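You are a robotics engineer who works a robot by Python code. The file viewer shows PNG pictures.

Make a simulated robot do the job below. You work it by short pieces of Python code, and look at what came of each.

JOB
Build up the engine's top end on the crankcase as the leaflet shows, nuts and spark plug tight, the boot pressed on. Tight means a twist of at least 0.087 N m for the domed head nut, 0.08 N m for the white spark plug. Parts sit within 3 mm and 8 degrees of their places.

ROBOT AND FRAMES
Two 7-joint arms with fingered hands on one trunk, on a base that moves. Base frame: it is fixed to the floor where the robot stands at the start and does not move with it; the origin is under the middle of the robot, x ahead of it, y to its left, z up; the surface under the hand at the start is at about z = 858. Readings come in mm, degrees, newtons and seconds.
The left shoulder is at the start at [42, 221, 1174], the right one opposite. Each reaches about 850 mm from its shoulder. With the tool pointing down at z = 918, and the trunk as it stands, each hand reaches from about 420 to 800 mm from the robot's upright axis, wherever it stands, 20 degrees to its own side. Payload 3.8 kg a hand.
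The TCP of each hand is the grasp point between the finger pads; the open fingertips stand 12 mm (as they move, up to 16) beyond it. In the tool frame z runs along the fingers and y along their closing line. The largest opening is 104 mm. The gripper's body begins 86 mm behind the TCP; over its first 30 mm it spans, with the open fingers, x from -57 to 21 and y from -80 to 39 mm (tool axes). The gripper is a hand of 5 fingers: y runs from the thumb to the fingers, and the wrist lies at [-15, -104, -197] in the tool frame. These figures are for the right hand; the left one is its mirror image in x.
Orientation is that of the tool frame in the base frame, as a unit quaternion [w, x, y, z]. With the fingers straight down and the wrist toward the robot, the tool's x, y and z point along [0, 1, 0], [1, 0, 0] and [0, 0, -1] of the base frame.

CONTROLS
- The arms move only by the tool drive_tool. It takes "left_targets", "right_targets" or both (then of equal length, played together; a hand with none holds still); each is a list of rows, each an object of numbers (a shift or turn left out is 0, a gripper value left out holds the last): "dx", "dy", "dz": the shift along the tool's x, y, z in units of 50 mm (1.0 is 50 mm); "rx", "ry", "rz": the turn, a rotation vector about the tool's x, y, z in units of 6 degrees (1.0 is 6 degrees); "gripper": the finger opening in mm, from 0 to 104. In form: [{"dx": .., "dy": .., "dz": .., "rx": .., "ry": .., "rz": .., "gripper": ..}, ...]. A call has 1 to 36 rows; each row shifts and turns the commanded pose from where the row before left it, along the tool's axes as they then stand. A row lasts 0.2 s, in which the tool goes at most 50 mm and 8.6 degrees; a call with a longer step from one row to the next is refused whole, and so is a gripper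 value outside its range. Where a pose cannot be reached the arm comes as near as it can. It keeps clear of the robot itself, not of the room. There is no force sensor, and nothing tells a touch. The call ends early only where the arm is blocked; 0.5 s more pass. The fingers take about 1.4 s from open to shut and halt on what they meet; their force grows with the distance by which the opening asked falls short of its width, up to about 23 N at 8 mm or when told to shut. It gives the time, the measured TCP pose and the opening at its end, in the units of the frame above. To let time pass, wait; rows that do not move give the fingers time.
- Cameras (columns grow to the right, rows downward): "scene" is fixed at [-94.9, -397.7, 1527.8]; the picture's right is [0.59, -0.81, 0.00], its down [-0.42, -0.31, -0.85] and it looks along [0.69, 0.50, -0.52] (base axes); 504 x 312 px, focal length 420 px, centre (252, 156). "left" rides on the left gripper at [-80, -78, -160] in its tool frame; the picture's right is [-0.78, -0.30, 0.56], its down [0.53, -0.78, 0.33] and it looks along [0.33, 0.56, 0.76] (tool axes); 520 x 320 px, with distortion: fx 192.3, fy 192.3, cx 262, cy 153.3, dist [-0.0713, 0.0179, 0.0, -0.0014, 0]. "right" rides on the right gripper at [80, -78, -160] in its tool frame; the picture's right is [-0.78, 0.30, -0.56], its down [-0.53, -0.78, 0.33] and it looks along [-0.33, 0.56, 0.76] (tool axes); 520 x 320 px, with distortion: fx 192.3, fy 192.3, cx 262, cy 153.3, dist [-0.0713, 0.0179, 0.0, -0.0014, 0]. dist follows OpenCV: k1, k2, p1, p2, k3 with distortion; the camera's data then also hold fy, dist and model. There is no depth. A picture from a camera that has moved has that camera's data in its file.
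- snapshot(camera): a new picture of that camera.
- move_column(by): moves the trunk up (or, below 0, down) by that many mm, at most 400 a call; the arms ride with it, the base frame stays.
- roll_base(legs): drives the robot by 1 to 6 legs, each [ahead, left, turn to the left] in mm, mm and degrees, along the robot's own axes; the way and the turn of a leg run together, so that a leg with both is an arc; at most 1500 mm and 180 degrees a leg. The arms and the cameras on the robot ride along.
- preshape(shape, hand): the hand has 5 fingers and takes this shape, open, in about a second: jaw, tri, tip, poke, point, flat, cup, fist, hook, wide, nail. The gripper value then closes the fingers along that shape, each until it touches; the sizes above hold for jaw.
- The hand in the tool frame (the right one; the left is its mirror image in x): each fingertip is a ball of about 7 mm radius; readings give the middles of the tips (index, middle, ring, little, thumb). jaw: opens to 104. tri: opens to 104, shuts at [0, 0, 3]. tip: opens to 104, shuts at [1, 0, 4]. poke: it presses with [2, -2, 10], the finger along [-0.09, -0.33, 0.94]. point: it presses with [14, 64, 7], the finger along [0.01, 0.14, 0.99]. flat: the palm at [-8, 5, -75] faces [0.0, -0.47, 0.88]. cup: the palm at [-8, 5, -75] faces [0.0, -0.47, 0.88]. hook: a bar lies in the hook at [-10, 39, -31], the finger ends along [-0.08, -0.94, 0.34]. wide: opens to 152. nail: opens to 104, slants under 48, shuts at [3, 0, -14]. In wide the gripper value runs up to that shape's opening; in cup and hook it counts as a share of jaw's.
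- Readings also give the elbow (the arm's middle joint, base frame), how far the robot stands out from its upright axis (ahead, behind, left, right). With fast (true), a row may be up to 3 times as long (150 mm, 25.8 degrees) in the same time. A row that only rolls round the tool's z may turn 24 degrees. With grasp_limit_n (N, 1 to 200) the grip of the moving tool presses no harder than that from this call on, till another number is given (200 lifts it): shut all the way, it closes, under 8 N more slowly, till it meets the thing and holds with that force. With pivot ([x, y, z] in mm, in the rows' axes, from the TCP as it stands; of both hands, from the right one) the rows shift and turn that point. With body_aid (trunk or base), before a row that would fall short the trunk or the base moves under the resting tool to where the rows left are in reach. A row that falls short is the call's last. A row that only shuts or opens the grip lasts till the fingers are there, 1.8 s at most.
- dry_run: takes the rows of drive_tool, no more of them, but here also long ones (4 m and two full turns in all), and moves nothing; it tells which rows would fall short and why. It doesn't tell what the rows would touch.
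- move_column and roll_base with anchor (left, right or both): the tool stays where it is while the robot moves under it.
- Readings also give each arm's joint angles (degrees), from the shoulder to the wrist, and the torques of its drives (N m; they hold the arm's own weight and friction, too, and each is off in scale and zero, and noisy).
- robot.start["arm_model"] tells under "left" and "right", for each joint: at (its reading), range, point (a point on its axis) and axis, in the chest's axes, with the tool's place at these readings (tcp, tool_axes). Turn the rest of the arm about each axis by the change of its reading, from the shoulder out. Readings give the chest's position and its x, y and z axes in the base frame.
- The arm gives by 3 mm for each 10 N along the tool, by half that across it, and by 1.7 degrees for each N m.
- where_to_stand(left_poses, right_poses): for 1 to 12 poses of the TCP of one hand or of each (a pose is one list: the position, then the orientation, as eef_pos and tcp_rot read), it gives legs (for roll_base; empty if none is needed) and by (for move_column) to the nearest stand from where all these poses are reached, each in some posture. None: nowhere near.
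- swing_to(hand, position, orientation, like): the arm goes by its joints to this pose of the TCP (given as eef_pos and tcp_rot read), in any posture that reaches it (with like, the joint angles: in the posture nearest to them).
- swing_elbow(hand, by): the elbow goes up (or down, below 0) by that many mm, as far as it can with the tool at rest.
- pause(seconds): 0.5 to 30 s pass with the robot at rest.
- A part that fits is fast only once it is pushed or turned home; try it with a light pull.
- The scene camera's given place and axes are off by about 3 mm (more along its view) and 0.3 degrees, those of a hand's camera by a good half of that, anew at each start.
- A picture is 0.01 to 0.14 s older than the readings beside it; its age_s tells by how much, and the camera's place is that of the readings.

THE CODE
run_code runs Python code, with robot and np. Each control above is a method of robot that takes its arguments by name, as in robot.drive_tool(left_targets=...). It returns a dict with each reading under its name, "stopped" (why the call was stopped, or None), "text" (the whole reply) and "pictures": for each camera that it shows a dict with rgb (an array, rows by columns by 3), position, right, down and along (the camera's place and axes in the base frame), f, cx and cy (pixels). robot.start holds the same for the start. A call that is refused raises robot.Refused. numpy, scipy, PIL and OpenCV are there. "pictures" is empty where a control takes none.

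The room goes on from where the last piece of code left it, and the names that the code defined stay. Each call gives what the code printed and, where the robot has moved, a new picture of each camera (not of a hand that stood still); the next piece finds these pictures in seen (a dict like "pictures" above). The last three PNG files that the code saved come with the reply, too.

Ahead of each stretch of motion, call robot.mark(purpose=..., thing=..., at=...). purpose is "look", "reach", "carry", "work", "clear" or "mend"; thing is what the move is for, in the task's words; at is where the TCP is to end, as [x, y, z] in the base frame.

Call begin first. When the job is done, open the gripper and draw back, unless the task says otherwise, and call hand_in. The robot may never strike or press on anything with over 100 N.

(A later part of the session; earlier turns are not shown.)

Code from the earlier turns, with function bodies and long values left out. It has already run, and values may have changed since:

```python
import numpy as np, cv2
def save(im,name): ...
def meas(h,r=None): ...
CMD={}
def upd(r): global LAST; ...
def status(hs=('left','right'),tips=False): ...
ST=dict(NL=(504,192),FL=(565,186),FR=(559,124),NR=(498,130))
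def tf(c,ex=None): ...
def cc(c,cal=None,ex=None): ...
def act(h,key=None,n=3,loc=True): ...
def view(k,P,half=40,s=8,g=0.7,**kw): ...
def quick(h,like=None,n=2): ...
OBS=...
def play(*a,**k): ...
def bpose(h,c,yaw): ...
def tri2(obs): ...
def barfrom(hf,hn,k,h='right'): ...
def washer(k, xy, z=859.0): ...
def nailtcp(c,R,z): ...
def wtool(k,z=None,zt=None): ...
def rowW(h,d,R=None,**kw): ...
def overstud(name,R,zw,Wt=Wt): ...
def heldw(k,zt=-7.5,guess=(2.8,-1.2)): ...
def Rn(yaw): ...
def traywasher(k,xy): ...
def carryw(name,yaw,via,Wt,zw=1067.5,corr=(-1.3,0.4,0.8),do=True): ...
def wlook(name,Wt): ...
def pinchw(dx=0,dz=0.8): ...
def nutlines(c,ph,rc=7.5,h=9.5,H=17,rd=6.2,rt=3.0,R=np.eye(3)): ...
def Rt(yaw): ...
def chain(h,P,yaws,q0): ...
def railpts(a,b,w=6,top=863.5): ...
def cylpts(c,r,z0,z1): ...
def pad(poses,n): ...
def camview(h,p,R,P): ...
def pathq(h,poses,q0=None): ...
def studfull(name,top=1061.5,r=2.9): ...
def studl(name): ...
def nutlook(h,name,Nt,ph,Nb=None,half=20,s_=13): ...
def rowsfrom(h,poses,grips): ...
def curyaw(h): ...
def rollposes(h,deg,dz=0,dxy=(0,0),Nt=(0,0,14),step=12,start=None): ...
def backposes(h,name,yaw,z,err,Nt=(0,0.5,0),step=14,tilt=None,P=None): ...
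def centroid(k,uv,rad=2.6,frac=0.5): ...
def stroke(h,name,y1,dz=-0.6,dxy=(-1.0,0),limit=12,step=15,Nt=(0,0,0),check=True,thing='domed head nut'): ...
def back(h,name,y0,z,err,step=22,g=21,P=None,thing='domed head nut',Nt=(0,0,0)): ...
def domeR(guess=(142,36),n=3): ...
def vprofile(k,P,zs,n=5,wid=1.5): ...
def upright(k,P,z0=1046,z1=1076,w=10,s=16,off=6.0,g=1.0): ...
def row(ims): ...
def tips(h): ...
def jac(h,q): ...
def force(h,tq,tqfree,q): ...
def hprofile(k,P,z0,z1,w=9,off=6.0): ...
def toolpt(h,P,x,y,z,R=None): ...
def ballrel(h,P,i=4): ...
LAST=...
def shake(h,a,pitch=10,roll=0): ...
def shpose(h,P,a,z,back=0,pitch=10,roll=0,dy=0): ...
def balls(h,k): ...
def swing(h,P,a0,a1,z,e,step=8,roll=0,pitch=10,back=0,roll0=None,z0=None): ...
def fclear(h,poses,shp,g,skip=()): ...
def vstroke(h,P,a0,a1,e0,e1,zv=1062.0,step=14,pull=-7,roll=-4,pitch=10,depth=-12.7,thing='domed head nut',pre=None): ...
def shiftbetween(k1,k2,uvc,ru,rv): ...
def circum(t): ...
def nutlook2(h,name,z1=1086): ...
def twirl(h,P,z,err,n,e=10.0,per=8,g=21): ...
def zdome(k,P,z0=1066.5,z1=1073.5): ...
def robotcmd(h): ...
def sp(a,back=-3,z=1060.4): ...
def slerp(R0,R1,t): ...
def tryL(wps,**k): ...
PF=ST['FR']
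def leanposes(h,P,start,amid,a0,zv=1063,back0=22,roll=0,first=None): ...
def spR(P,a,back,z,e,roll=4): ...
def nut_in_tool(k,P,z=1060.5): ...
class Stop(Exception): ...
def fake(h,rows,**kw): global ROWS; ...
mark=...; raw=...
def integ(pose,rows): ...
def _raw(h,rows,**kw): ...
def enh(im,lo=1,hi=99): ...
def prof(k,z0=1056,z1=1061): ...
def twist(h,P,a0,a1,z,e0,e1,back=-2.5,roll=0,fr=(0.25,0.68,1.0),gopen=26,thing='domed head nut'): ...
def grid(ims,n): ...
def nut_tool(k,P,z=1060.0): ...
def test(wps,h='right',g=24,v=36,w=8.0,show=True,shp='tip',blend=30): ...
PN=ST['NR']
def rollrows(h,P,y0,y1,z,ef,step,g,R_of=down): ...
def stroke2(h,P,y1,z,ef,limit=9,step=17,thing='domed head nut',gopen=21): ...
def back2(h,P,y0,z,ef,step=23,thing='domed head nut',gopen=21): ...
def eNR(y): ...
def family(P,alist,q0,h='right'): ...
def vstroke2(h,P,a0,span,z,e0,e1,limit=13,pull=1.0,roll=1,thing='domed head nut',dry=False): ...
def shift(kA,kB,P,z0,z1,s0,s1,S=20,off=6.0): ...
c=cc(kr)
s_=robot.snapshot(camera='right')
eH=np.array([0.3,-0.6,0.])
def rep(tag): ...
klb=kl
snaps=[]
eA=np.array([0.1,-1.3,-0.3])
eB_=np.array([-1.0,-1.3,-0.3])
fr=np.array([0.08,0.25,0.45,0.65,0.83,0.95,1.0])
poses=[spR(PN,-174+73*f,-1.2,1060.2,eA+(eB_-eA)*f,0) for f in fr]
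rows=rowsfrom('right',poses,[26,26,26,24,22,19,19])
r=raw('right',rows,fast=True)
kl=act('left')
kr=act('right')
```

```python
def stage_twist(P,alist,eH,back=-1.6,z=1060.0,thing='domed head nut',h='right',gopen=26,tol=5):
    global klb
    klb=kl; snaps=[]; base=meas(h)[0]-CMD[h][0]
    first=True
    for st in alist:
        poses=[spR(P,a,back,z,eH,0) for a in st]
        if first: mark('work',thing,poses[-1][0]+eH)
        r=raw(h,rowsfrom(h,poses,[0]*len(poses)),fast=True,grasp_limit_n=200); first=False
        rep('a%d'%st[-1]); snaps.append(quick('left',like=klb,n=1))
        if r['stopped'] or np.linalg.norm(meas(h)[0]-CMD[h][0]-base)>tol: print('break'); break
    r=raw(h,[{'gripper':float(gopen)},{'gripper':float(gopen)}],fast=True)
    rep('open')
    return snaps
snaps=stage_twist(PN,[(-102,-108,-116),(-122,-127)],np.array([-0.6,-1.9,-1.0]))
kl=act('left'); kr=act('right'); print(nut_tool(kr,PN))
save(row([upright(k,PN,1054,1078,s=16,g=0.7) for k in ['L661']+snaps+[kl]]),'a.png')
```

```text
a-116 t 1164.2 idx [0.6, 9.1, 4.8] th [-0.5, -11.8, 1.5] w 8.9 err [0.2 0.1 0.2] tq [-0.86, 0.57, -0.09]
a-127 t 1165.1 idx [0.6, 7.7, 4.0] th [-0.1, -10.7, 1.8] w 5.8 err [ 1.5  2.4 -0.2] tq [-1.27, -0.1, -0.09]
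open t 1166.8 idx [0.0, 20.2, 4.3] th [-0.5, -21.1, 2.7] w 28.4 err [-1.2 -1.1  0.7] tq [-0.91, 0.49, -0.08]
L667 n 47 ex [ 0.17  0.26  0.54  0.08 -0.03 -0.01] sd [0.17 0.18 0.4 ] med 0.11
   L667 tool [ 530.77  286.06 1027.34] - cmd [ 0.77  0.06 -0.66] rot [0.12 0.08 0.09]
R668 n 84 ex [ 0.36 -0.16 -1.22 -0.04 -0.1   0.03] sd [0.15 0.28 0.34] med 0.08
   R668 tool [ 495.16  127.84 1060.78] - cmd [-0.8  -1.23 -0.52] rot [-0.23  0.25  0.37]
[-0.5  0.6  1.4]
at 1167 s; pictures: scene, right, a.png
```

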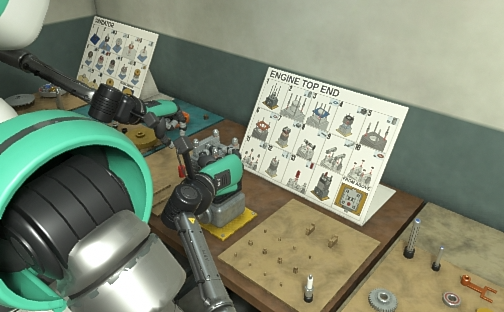

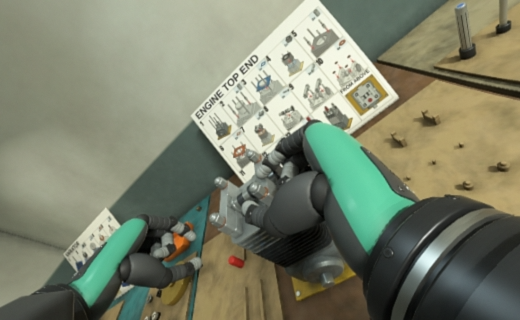

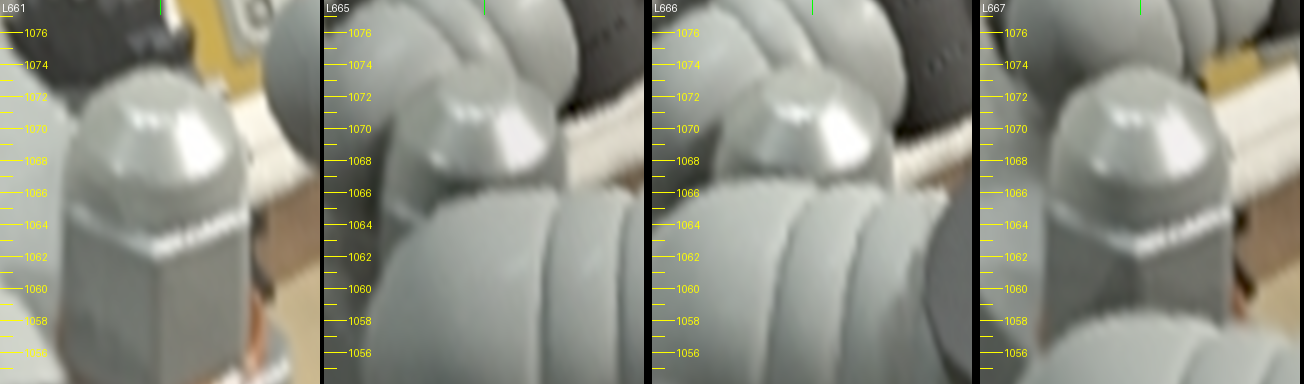

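```python
print(type(OBS['sNL']), np.shape(OBS['sNL']))
OBS['sNR']=np.array(OBS['sNL'])+np.array([*(ST['NR'][:2]-ST['NL'][:2]),0])
OBS['sFR']=np.array(OBS['sNL'])+np.array([*(ST['FR'][:2]-ST['NL'][:2]),0])
eF_=np.array([-0.3,-1.5,-1.2])
wps=[spR(PN,-122,26,1065,eF_,0),spR(PF,-100,52,1070,eF_,0),spR(PF,-90,22,1065,eF_,0),spR(PF,-88,8,1062,eF_,0)]
pp,qs=test(wps,v=20,w=7,blend=10)
print([(round(x[0]),x[1]) for x in fclear('right',[(p+eF_,R) for p,R in pp],'tip',24)])
rows=rowsfrom('right',pp+[spR(PF,a,-1.6,1060,eF_,0) for a in np.linspace(-88,-126,7)],[22]*(len(pp)+7))
print(robot.dry_run(right_targets=rows)['text'][:200])
```

```text
<class 'numpy.ndarray'> (85, 3)
9 every row is in reach
      [  8.  45. -43. 135. -30. -46. 149.]
      [ 27.  63. -47. 121.  -4. -11. 148.]
      [ 59.  58. -78. 103.   4.  10. 147.]
      [ 59.  58. -78. 103.   4.  10. 147.]
[(3, 'camshaft'), (12, 'camshaft'), (11, 'sNR'), (17, 'camshaft'), (23, 'camshaft'), (25, 'camshaft'), (12, 'camshaft'), (4, 'camshaft'), (2, 'camshaft')]
every row is in reach
right fingertips at the last pose, as now bent (base frame): [[577.0, 113.0, 1061.0], [525.0, 83.0, 1062.0], [517.0, 78.0, 1048.0], [511.0, 71.0, 1037.0], [542.0, 137.0, 1061.0]]
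at 1167 s; pictures: scene
```

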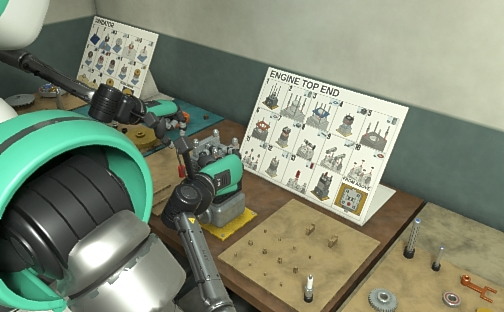

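```python
pp2=pp[:-1]+[spR(PF,-88,5,1061.5,eF_,0),spR(PF,-88,-1.0,1060.5,eF_,0)]
mark('reach','domed head nut',pp2[-1][0]+eF_)
r=play({'right':pp2},{'right':[26]*(len(pp2)-2)+[23,20]})
kl=act('left'); kr=act('right')
print(nut_tool(kr,PF)); rep('ready')
save(row([upright(k,PF,1050,1074,s=20,w=8,g=0.9) for k in ['L597','L630',kl]]),'a.png')
save(row([view(kl,np.array([*PF[:2],1060.]),half=35,s=6),view(kr,np.array([*PF[:2],1060.]),half=35,s=8)]),'b.png')
```

```text
right pos [ 557.3  122.  1061.7] err [-1.27 -0.73 -0.4 ] rot err [-0.39  0.05  0.58] grip 21.3 tip q [ 62.  57. -81. 103.   8.  10. 143.]
t 1169.3 stopped None
L669 n 42 ex [ 0.33  0.47  0.15  0.07 -0.08 -0.03] sd [0.16 0.19 0.39] med 0.11
   L669 tool [ 530.53  285.87 1027.15] - cmd [ 0.53 -0.13 -0.85] rot [0.12 0.   0.06]
R670 n 62 ex [ 1.4  -0.35 -0.13 -0.06 -0.05  0.03] sd [0.13 0.24 0.29] med 0.14
   R670 tool [ 558.7   121.65 1061.57] - cmd [ 0.13 -1.08 -0.53] rot [-0.23  0.15  0.6 ]
[-1.2 -0.4  2.1]
ready t 1169.3 idx [2.1, 10.2, 0.4] th [1.4, -11.9, 0.6] w 21.3 err [-1.3 -0.7 -0.4] tq [0.08, 0.35, 0.01]
at 1169 s; pictures: scene, right, a.png, b.png
```

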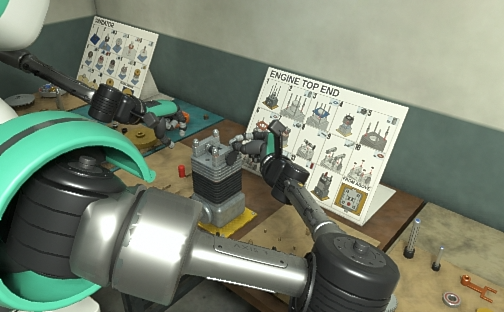

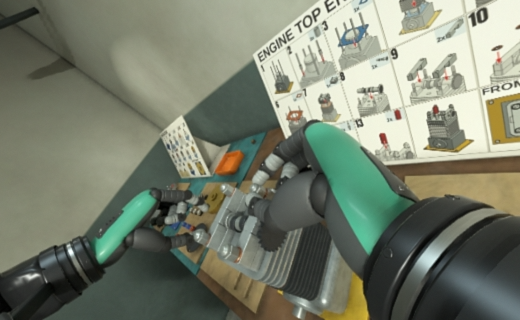

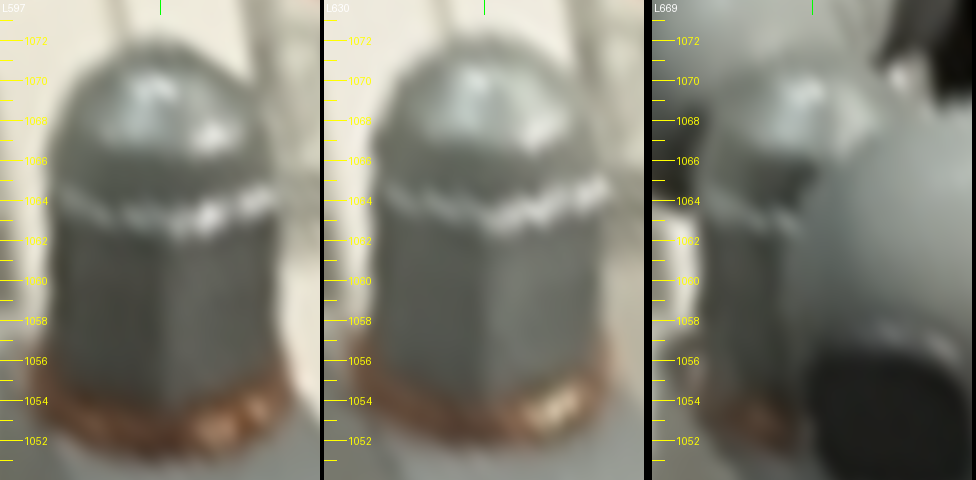

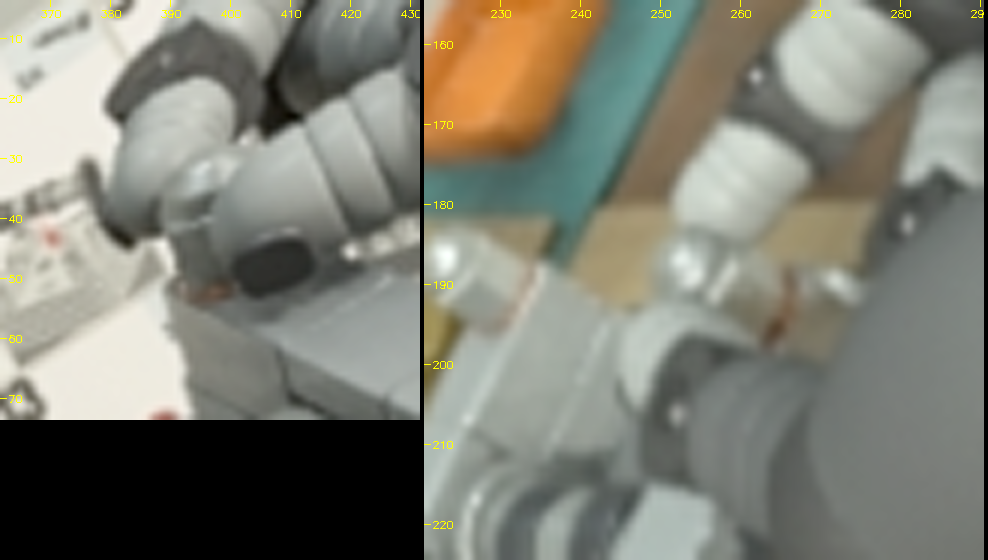

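```python
eF_=np.array([0.2,-1.1,-0.3])
poses=[spR(PF,-88,-1.4,1060.6,eF_,0),spR(PF,-88,-1.4,1059.8,eF_,0)]
mark('reach','domed head nut',poses[-1][0]+eF_)
r=play({'right':poses},{'right':[24,24]})
kl=act('left'); kr=act('right')
print(nut_tool(kr,PF)); rep('ready')
save(row([upright(k,PF,1050,1074,s=20,w=8,g=0.9) for k in ['L597','L630',kl]]),'a.png')
```

```text
right pos [ 559.2  122.8 1061.4] err [1.15 0.08 0.97] rot err [-0.33  0.21  0.51] grip 24.6 tip q [ 61.  57. -81. 103.   8.  10. 143.]
t 1170.2 stopped None
L671 n 41 ex [ 0.33  0.66  0.29  0.02 -0.05 -0.08] sd [0.16 0.19 0.39] med 0.13
   L671 tool [ 531.03  286.56 1026.99] - cmd [ 1.03  0.56 -1.01] rot [0.06 0.05 0.03]
R672 n 61 ex [-0.49 -0.49 -1.43 -0.03 -0.08  0.04] sd [0.13 0.24 0.29] med 0.12
   R672 tool [ 558.71  122.31 1059.97] - cmd [ 0.66 -0.41 -0.46] rot [-0.24  0.31  0.55]
[ 0.2 -0.5  1.2]
ready t 1170.2 idx [2.7, 11.7, 1.0] th [0.2, -13.7, 0.2] w 24.6 err [1.1 0.1 1. ] tq [-0.02, 0.58, -0.03]
at 1170 s; pictures: scene, right, a.png
```

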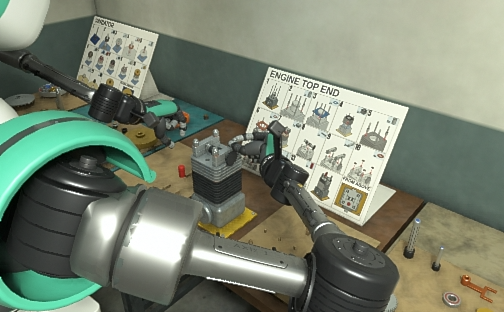

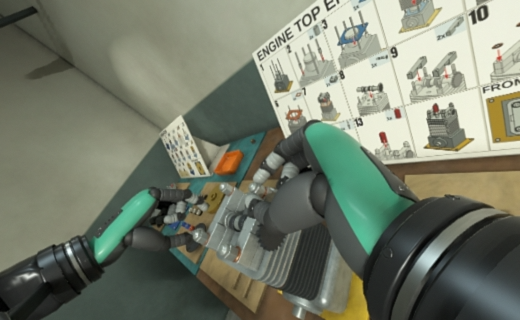

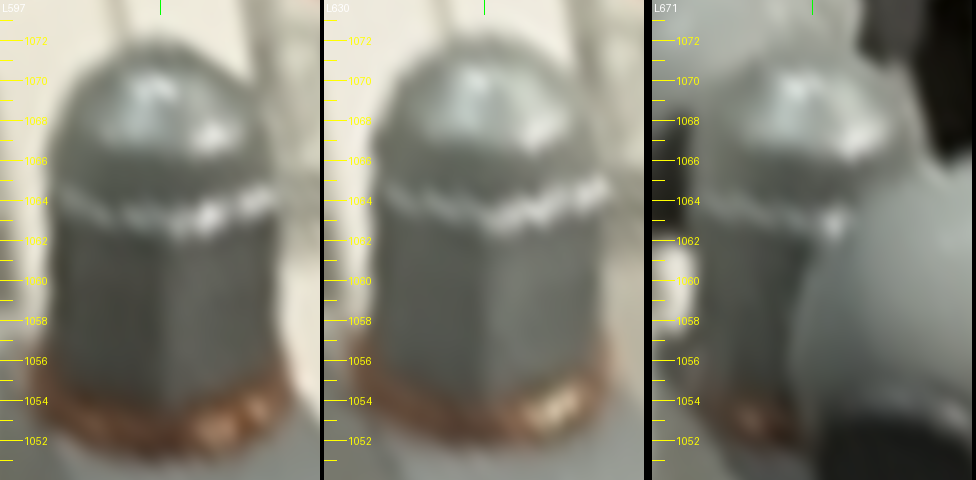

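```python
r=robot.pause(seconds=0.5); upd(r); rep('after pause')
kr=act('right')
def tv(k):
    p,R=tf(cc(k)); f=np.array(cc(k)['tips'])
    L=[]
    c=cc(k)['position']
    for t in (f[0],f[4]):
        C=p+R@t; d=C-c; d/=np.linalg.norm(d); u=np.cross(d,[0,0,1.]); u/=np.linalg.norm(u); v=np.cross(d,u)
        L.append(np.array([C+7*(u*np.cos(a)+v*np.sin(a)) for a in np.linspace(0,2*np.pi,25)]))
    return view(k,p,half=28,s=8,lines=L)
save(row([tv(k) for k in ('R624','R664',kr)]),'a.png')
for k in ('R624','R664',kr): print(k,cc(k)['tips'][0],cc(k)['tips'][4],nut_tool(k,PF if k!='R664' else PN))
```

```text
after pause t 1170.7 idx [1.0, 17.7, 3.7] th [0.3, -18.4, 2.8] w 22.1 err [ 1.1 -0.   1.3] tq [0.05, 0.58, -0.08]
R673 n 61 ex [-0.47 -0.45 -1.49 -0.02 -0.08  0.04] sd [0.13 0.24 0.29] med 0.14
   R673 tool [ 558.73  122.25 1060.21] - cmd [ 0.68 -0.48 -0.22] rot [-0.24  0.3   0.55]
R624 [ 1.  16.9  4. ] [  0.3 -17.3   3.1] [-0.2  0.   3.8]
R664 [ 0.8 13.7  3.5] [ -0.2 -14.3   2.4] [ 0.8 -0.6  2.6]
R673 [ 1.  17.7  3.7] [  0.3 -18.4   2.8] [ 0.  -0.5  1.3]
at 1171 s; pictures: scene, a.png
```

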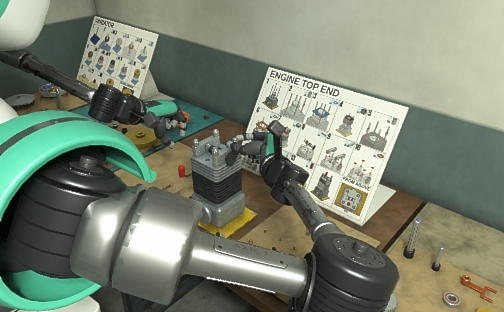

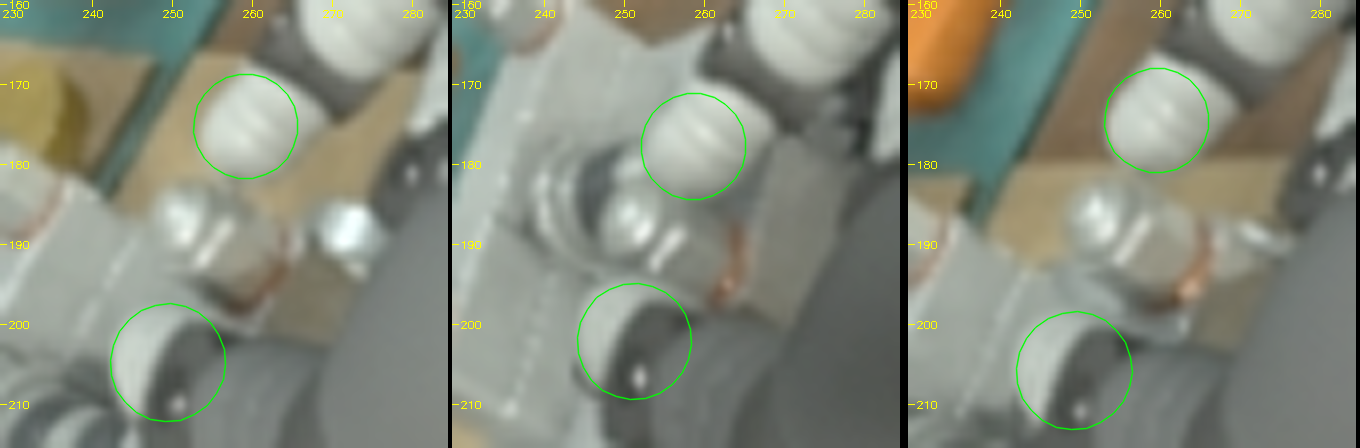

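```python
kl=act('left'); kF0=kl
snaps=stage_twist(PF,[(-88.5,-90,-97,-104),(-110,-116),(-121,-125)],np.array([0.6,-0.5,-0.2]),back=-1.4)
kl=act('left'); kr=act('right'); print(nut_tool(kr,PF),LAST['right_joint angles'])
save(row([upright(k,PF,1054,1076,s=16,w=8,g=0.9) for k in ['L630',kF0]+snaps+[kl]]),'a.png')
c=cc(kr)['position']; print('dir',np.degrees(np.arctan2(c[1]-PF[1],c[0]-PF[0])))
save(row([upright(k,PF,1048,1076,g=0.9) for k in ('R628',kr)]),'b.png')
```

```text
L674 n 39 ex [ 0.34  0.62  0.31  0.02 -0.05 -0.09] sd [0.16 0.19 0.39] med 0.11
   L674 tool [ 531.04  286.52 1027.01] - cmd [ 1.04  0.52 -0.99] rot [0.05 0.05 0.02]
STOPPED stopped in row 4 (right hand): the arm was blocked; the commanded pose is now the measured one
resynced
a-104 t 1173.0 idx [2.3, 4.2, 4.6] th [1.1, -2.5, 3.4] w 0.0 err [0. 0. 0.] tq [-0.41, 1.07, -0.15]
break
open t 1175.0 idx [-0.4, 20.1, 4.4] th [0.2, -21.3, 2.7] w 27.1 err [0.4 1.8 1.8] tq [-0.35, 0.66, -0.06]
L676 n 42 ex [-0.85  1.93 -0.87  0.11 -0.   -0.1 ] sd [0.15 0.19 0.39] med 0.12
   L676 tool [ 531.05  286.23 1027.53] - cmd [ 1.05  0.23 -0.47] rot [0.1  0.14 0.04]
R677 n 76 ex [ 1.09 -0.69 -1.82  0.02 -0.04  0.07] sd [0.12 0.23 0.32] med 0.10
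   R677 tool [ 555.99  111.81 1060.88] - cmd [ 1.49  1.11 -0.02] rot [ 0.15 -0.08  0.1 ]
[ 1.3 -0.6 11.8] [31.8, 54.9, -51.3, 115.3, 3.7, -12.6, 136.6]
dir -129.8481072266934
at 1175 s; pictures: scene, right, a.png, b.png
```

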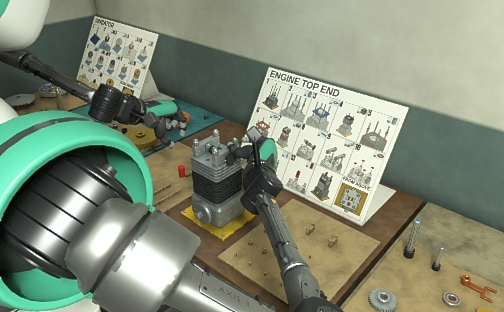

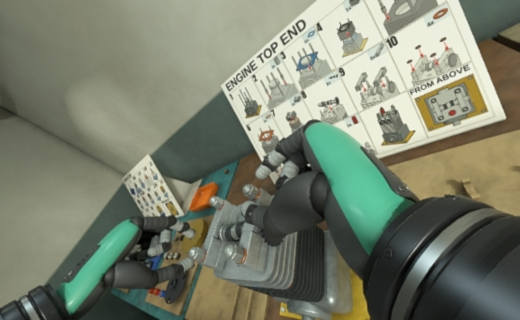

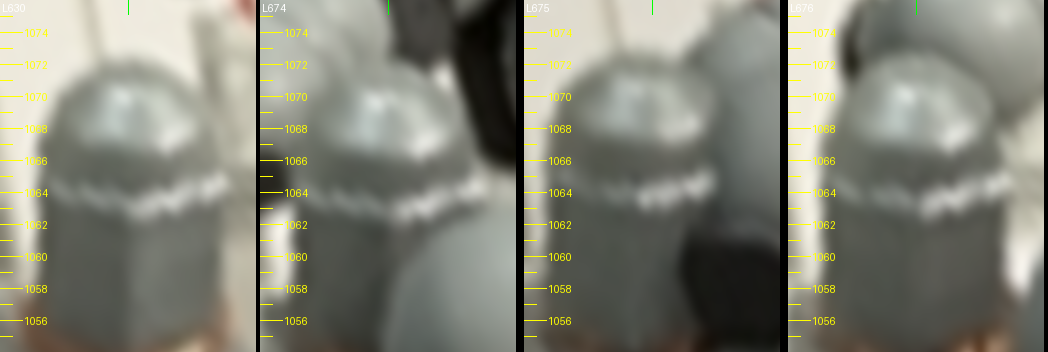

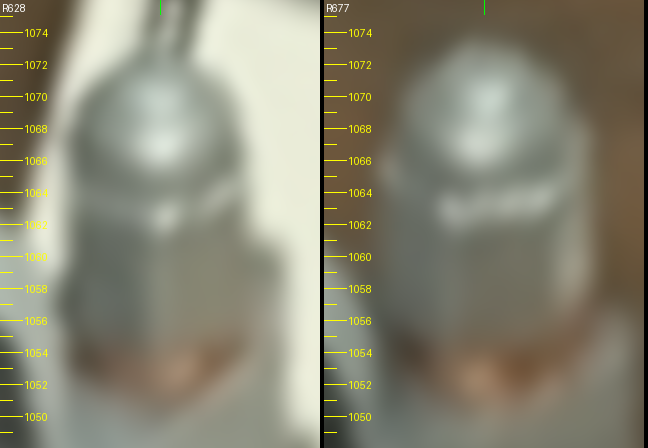

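```python
CMD['right']=robotcmd('right')
eF_=np.array([0.5,-0.6,-0.4])
poses=[spR(PF,-100,5,1060.3,eF_,0),spR(PF,-93,0.5,1060.0,eF_,0),spR(PF,-88.5,-1.8,1059.8,eF_,0),spR(PF,-88,-1.8,1059.8,eF_,0)]
mark('mend','domed head nut',poses[-1][0]+eF_)
r=play({'right':poses},{'right':[26,22,19,19]})
kl=act('left'); kr=act('right')
print(nut_tool(kr,PF)); rep('ready'); print(LAST['right_joint angles'])
save(row([tv(k) for k in ('R658','R664',kr)]),'a.png')
```

```text
right pos [ 558.8  122.7 1060.2] err [ 1.06  0.08 -0.26] rot err [0.63 1.31 0.36] grip 16.8 tip q [ 62.  57. -83. 103.  15.  10. 139.]
t 1176.3 stopped None
L678 n 40 ex [-0.88  1.96 -0.91  0.1   0.   -0.08] sd [0.16 0.19 0.39] med 0.12
   L678 tool [ 530.82  286.06 1027.59] - cmd [ 0.82  0.06 -0.41] rot [0.1  0.14 0.04]
R679 n 63 ex [-0.49 -0.83 -0.69 -0.11  0.02 -0.03] sd [0.12 0.24 0.28] med 0.14
   R679 tool [ 558.31  121.87 1059.51] - cmd [ 0.57 -0.75 -0.95] rot [0.78 1.39 0.29]
[ 0.7 -0.1  1.5]
ready t 1176.3 idx [-0.3, 17.0, 4.2] th [0.7, -16.7, 2.5] w 16.8 err [ 1.1  0.1 -0.3] tq [-0.15, 0.53, -0.05]
[62.5, 57.4, -83.0, 102.9, 15.2, 10.0, 138.6]
at 1176 s; pictures: scene, right, a.png
```

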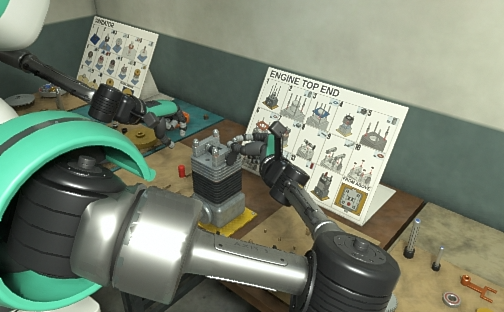

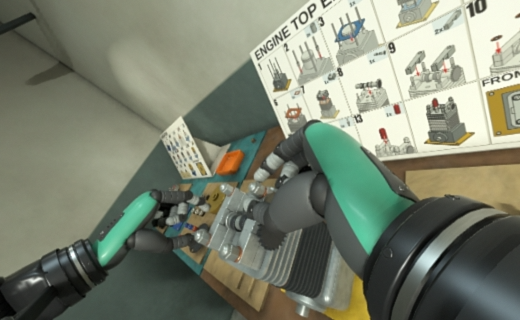

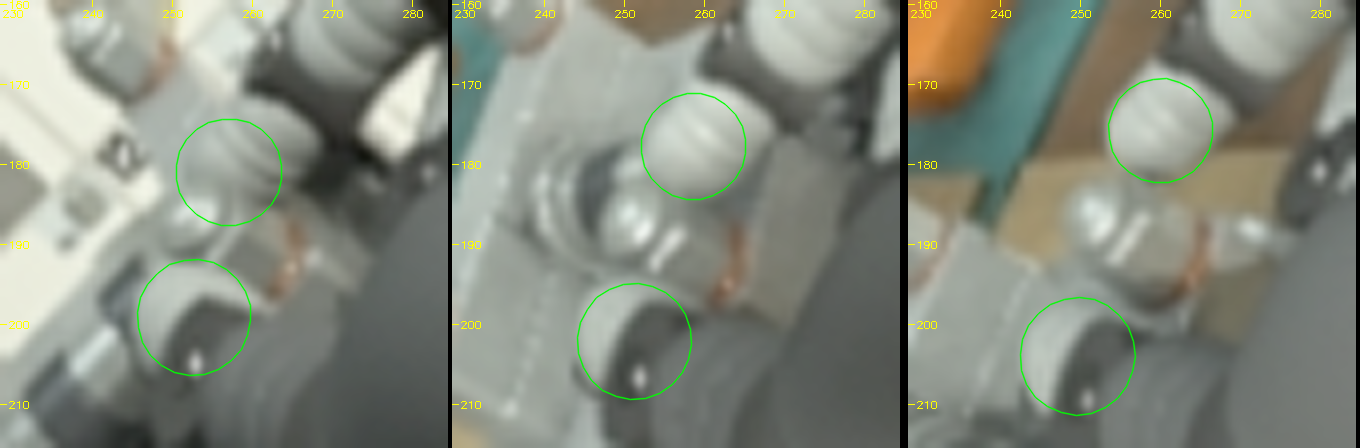

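```python
mark('work','domed head nut',meas('right')[0])
r=raw('right',[{'gripper':0.},{},{}],grasp_limit_n=8)
rep('closed'); print(LAST['right_joint angles'])
kr=act('right'); print(nut_tool(kr,PF))
kl=quick('left',like=kl,n=2)
save(row([tv(k) for k in ('R658',kr)]),'a.png')
save(view(kl,np.array([*PF[:2],1060.]),half=35,s=7),'b.png')
```

```text
closed t 1177.8 idx [1.0, 1.5, 2.6] th [-1.7, -5.6, 2.1] w 0.0 err [  2.2 -13.3   2.1] tq [-0.75, 1.84, -0.47]
[63.4, 58.4, -83.7, 102.5, 15.1, 11.0, 139.3]
R680 n 64 ex [-0.03 -0.46 -1.44 -0.13  0.01  0.04] sd [0.11 0.22 0.28] med 0.12
   R680 tool [ 559.87  108.84 1061.16] - cmd [  2.13 -13.78   0.7 ] rot [0.91 1.34 0.16]
[ 1.1 -1.1 14.7]
at 1178 s; pictures: scene, right, left, a.png, b.png
```

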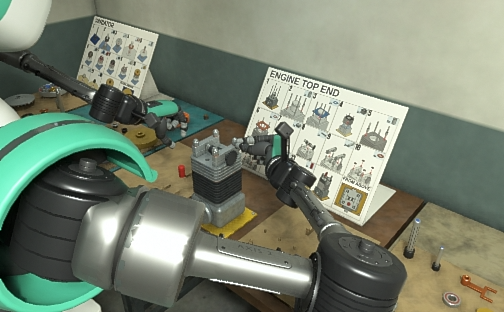

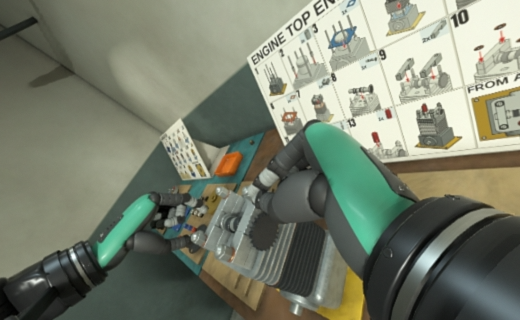

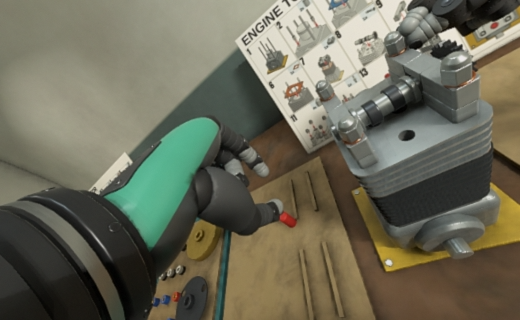

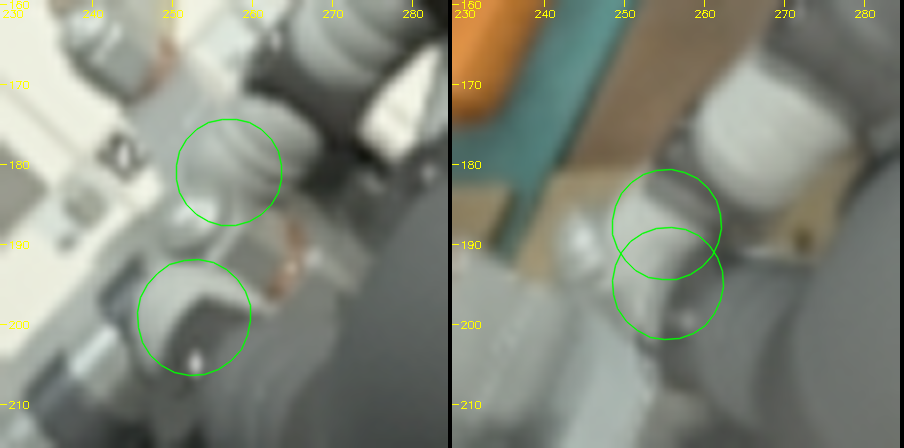

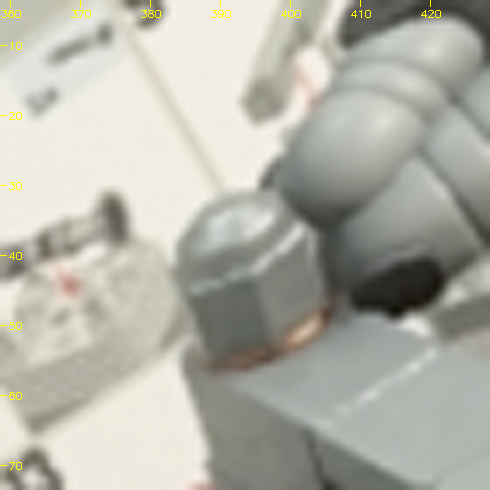

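```python
mark('mend','domed head nut',CMD['right'][0])
# back the commanded pose out first so that the hand does not spring forward onto the nut while opening
poses=[spR(PF,-88,8,1061.5,eF_,3),spR(PF,-88,12,1062.5,eF_,6)]
r=play({'right':poses},{'right':[26,26]},grasp_limit_n=200)
rep('open')
kl=act('left'); kr=act('right'); print(nut_tool(kr,PF))
save(row([view('L678',np.array([548,118,1056.]),half=32,s=10,g=0.8),view('R679',np.array([540,108,1056.]),half=40,s=8,g=0.6)]),'a.png')
save(row([upright(k,PF,1050,1074,s=20,w=8,g=0.9) for k in ['L597','L630','L676',kl]]),'b.png')
```

```text
right pos [ 558.   108.8 1065.7] err [-0.21 -0.23  0.14] rot err [0.46 1.26 0.58] grip 24.4 tip q [ 73.  60. -93. 104.  16.  10. 147.]
t 1179.4 stopped None
open t 1179.4 idx [0.3, 22.4, 3.6] th [0.3, -19.7, 2.7] w 24.4 err [-0.2 -0.2  0.1] tq [-0.05, 0.51, -0.04]
L682 n 42 ex [-0.94  1.9   0.17  0.   -0.02 -0.09] sd [0.15 0.17 0.38] med 0.11
   L682 tool [ 530.56  287.1  1027.37] - cmd [ 0.56  1.1  -0.63] rot [0.12 0.05 0.12]
R683 n 66 ex [ 0.94  0.98 -1.45 -0.06 -0.01  0.02] sd [0.12 0.22 0.26] med 0.11
   R683 tool [ 558.94  109.78 1064.25] - cmd [ 0.73  0.74 -1.3 ] rot [0.69 1.22 0.52]
[-2.   0.2 14.2]
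at 1179 s; pictures: scene, right, left, a.png, b.png
```

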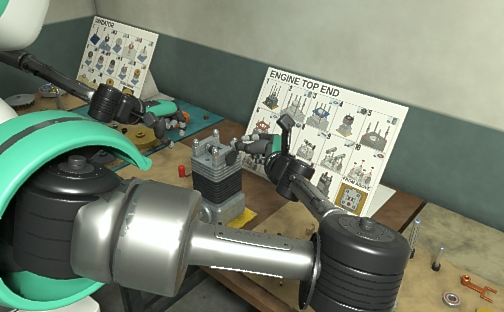

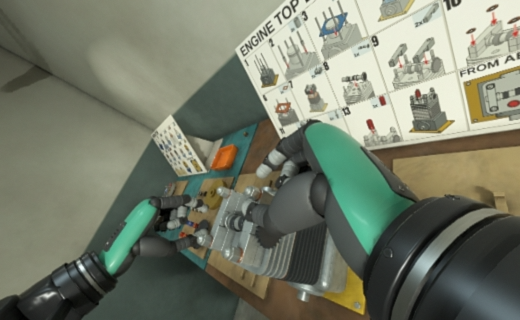

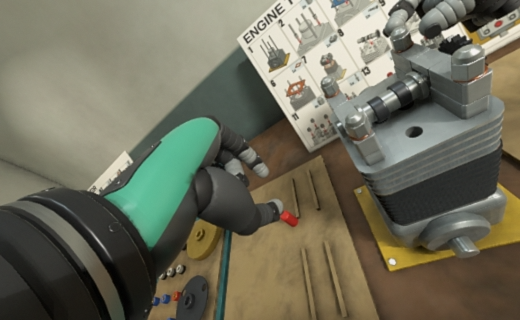

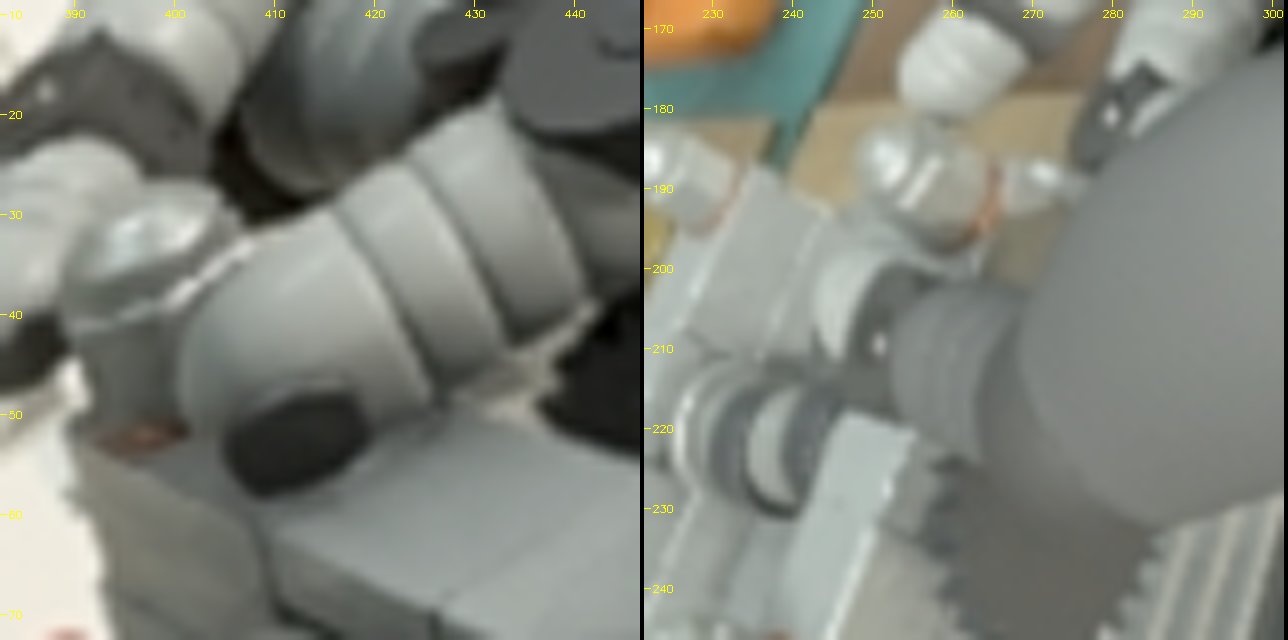

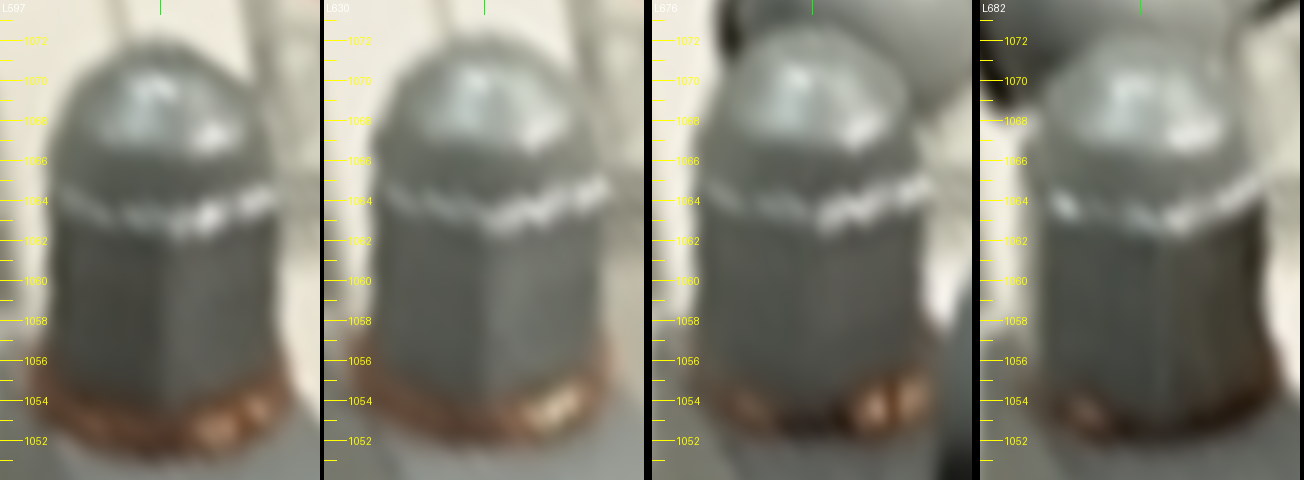

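```python
eF_=np.array([0.6,-0.2,-1.0])
poses=[spR(PF,-85,5,1061.8,eF_,8),spR(PF,-83,-0.5,1061.2,eF_,8),spR(PF,-83,-2.0,1061.1,eF_,8),spR(PF,-83,-2.0,1061.1,eF_,8)]
mark('mend','domed head nut',poses[-1][0]+eF_)
r=play({'right':poses},{'right':[24,20,20,20]})
kl=act('left'); kr=act('right')
print(nut_tool(kr,PF)); rep('ready'); print(LAST['right_joint angles'])
p,R=tf(cc(kr)); f=np.array(LAST['right_fingertips']); print('idx',np.round(p+R@f[0],1),'th',np.round(p+R@f[4],1))
save(row([tv(k) for k in ('R664',kr)]),'a.png')
save(row([view(k,np.array([548,118,1056.]),half=32,s=9,g=0.8) for k in ('L678',kl)]),'b.png')
```

```text
right pos [ 558.9  123.3 1063.5] err [1.16 0.88 1.17] rot err [0.12 1.48 0.42] grip 17.5 tip q [  81.   56. -102.  101.   14.   14.  153.]
t 1180.6 stopped None
L684 n 41 ex [-0.83  1.2   0.07  0.03 -0.05 -0.08] sd [0.16 0.2  0.39] med 0.12
   L684 tool [ 530.97  285.9  1027.07] - cmd [ 0.97 -0.1  -0.93] rot [0.13 0.04 0.09]
R685 n 59 ex [-1.39 -0.2  -1.4  -0.02  0.02 -0.01] sd [0.13 0.22 0.21] med 0.15
   R685 tool [ 557.51  123.1  1062.1 ] - cmd [-0.23  0.67 -0.23] rot [0.29 1.62 0.38]
[-1.9  1.1  0.6]
ready t 1180.6 idx [-0.3, 16.9, 4.0] th [0.4, -17.9, 3.1] w 17.5 err [1.2 0.9 1.2] tq [0.1, 0.48, -0.06]
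[80.7, 56.4, -101.8, 100.7, 13.8, 14.3, 153.1]
idx [ 573.5  128.7 1058.4] th [ 539.6  124.3 1064.9]
at 1181 s; pictures: scene, right, a.png, b.png
```

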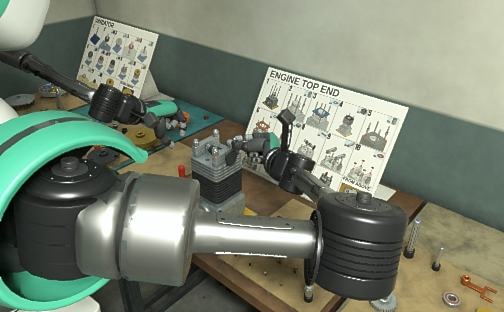

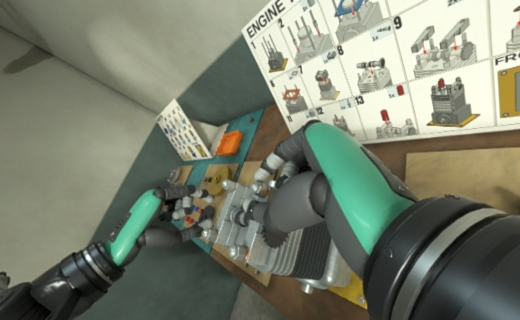

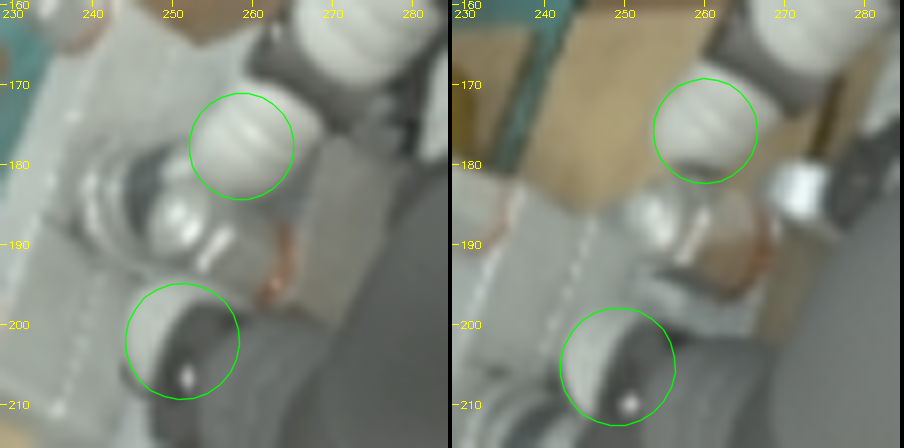

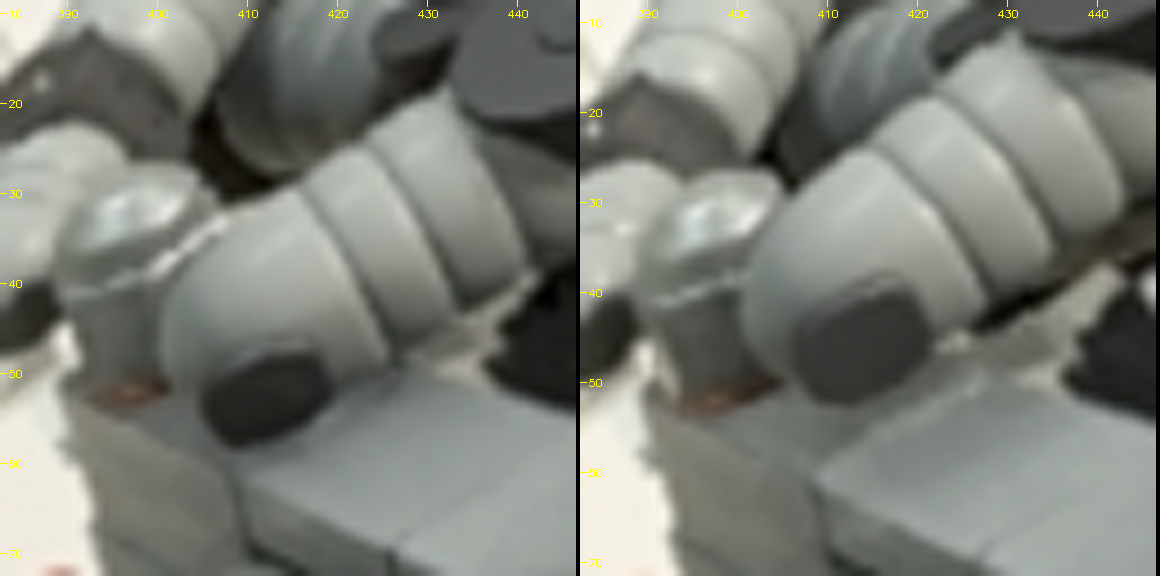

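```python
eF_=np.array([-0.2,0.5,-0.3])
pc=spR(PF,-83,-2.0,1061.4,eF_,4)
mark('work','domed head nut',pc[0]+eF_)
r=raw('right',rowsfrom('right',[pc,pc],[17,14])+[{}],grasp_limit_n=200)
rep('near'); kr=act('right'); print(nut_tool(kr,PF))
p,R=tf(cc(kr)); f=np.array(LAST['right_fingertips']); print('idx',np.round(p+R@f[0],1),'th',np.round(p+R@f[4],1))
kl=quick('left',like=kl,n=2)
save(row([tv(k) for k in ('R658','R664',kr)]),'a.png')
save(row([view(k,np.array([548,118,1056.]),half=32,s=9,g=0.8) for k in (kl,)]),'b.png')
```

```text
near t 1181.7 idx [1.8, 10.3, 3.3] th [-0.1, -12.1, 1.8] w 15.4 err [-1.6  1.3  0.5] tq [0.15, 0.53, -0.05]
R686 n 60 ex [ 1.5  -0.4  -1.25 -0.11 -0.   -0.04] sd [0.12 0.22 0.23] med 0.14
   R686 tool [ 558.4   122.6  1061.15] - cmd [-0.15  0.88 -0.78] rot [0.64 1.52 0.63]
[-1.   0.   1.1]
idx [ 568.3  127.4 1061.4] th [ 546.2  122.9 1061.9]
at 1182 s; pictures: scene, right, a.png, b.png
```

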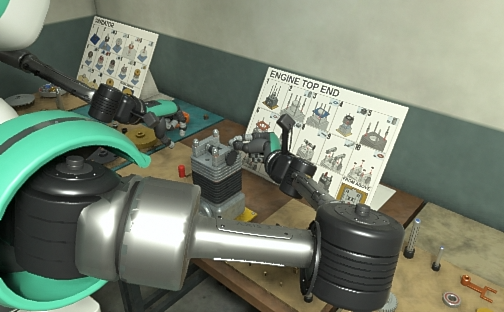

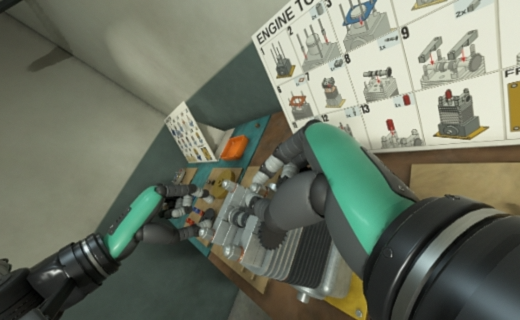

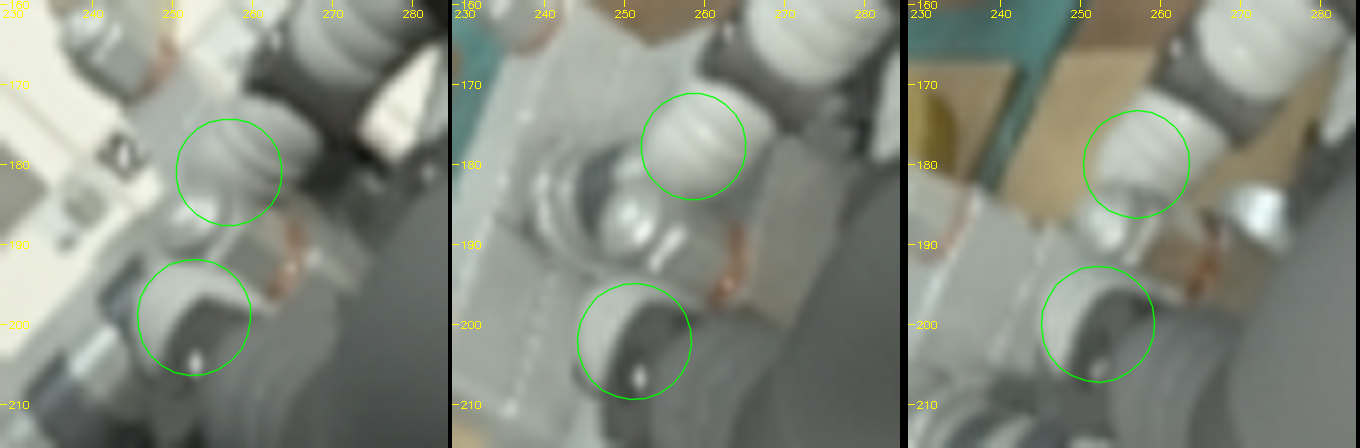

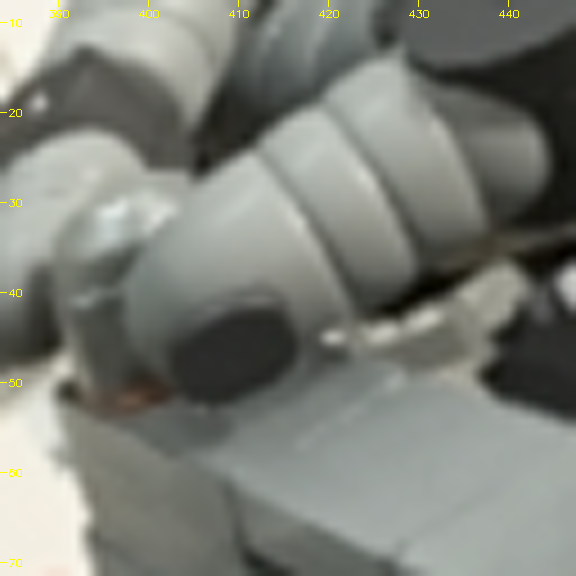

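```python
def stage_twist(P,alist,eH,back=-1.6,z=1060.0,roll=0,thing='domed head nut',h='right',gopen=26,tol=5):
    global klb
    klb=kl; snaps=[]; base=meas(h)[0]-CMD[h][0]
    last=spR(P,alist[-1][-1],back,z,eH,roll); mark('work',thing,last[0]+eH)
    for st in alist:
        poses=[spR(P,a,back,z,eH,roll) for a in st]
        r=raw(h,rowsfrom(h,poses,[0]*len(poses)),fast=True,grasp_limit_n=200)
        rep('a%d'%st[-1]); print('   ',LAST[h+'_joint angles']); snaps.append(quick('left',like=klb,n=1))
        if r['stopped'] or np.linalg.norm(meas(h)[0]-CMD[h][0]-base)>tol: print('break'); break
    r=raw(h,[{'gripper':float(gopen)},{'gripper':float(gopen)}],fast=True)
    rep('open')
    return snaps
kl='L684'
snaps=stage_twist(PF,[(-84,-87,-92,-97,-101),(-105,-110,-114),(-119,-124)],eF_,back=-2.0,z=1061.2,roll=4)
kl=act('left'); kr=act('right'); print(nut_tool(kr,PF),LAST['right_joint angles'])
save(row([upright(k,PF,1054,1076,s=16,w=8,g=0.9) for k in ['L630','L682']+snaps+[kl]]),'a.png')
c=cc(kr)['position']; print('dir',np.degrees(np.arctan2(c[1]-PF[1],c[0]-PF[0])))
save(row([upright(k,PF,1048,1076,g=0.9) for k in ('R628',kr)]),'b.png')
```

```text
a-101 t 1183.3 idx [1.2, 10.3, 3.0] th [-0.6, -9.1, 1.4] w 12.0 err [-1.9  1.5  0.4] tq [-0.41, 0.0, -0.06]
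    [41.4, 56.3, -60.4, 113.6, 12.8, -11.4, 136.5]
a-114 t 1184.2 idx [1.2, 10.3, 3.0] th [-0.6, -9.1, 1.4] w 11.1 err [-2.1  1.6  0.5] tq [-0.73, -0.14, 0.03]
    [26.2, 48.8, -47.2, 120.5, -3.9, -29.6, 143.1]
a-124 t 1185.0 idx [1.1, 8.4, 1.8] th [1.1, -10.0, 1.6] w 11.1 err [ 1.1  5.8 -0.6] tq [-1.09, -0.49, 0.08]
    [20.5, 40.7, -44.3, 122.9, -15.0, -42.6, 145.1]
break
open t 1186.7 idx [-0.1, 18.9, 3.6] th [0.1, -20.4, 3.0] w 25.5 err [-0.3  0.7  0.4] tq [-0.8, 0.61, -0.05]
L691 n 44 ex [ 0.81  0.87 -0.42  0.06 -0.02 -0.12] sd [0.15 0.18 0.39] med 0.11
   L691 tool [ 531.01  286.27 1027.18] - cmd [ 1.01  0.27 -0.82] rot [0.11 0.06 0.04]
R692 n 83 ex [ 0.42 -0.36 -1.28 -0.02 -0.02  0.03] sd [0.14 0.25 0.31] med 0.09
   R692 tool [ 557.82  122.24 1060.82] - cmd [ 0.15  0.31 -0.9 ] rot [0.63 1.05 0.55]
[-0.6 -0.3  1.4] [20.3, 41.2, -44.0, 123.3, -14.9, -42.4, 145.3]
dir -148.85299936691223
at 1187 s; pictures: scene, right, a.png, b.png
```

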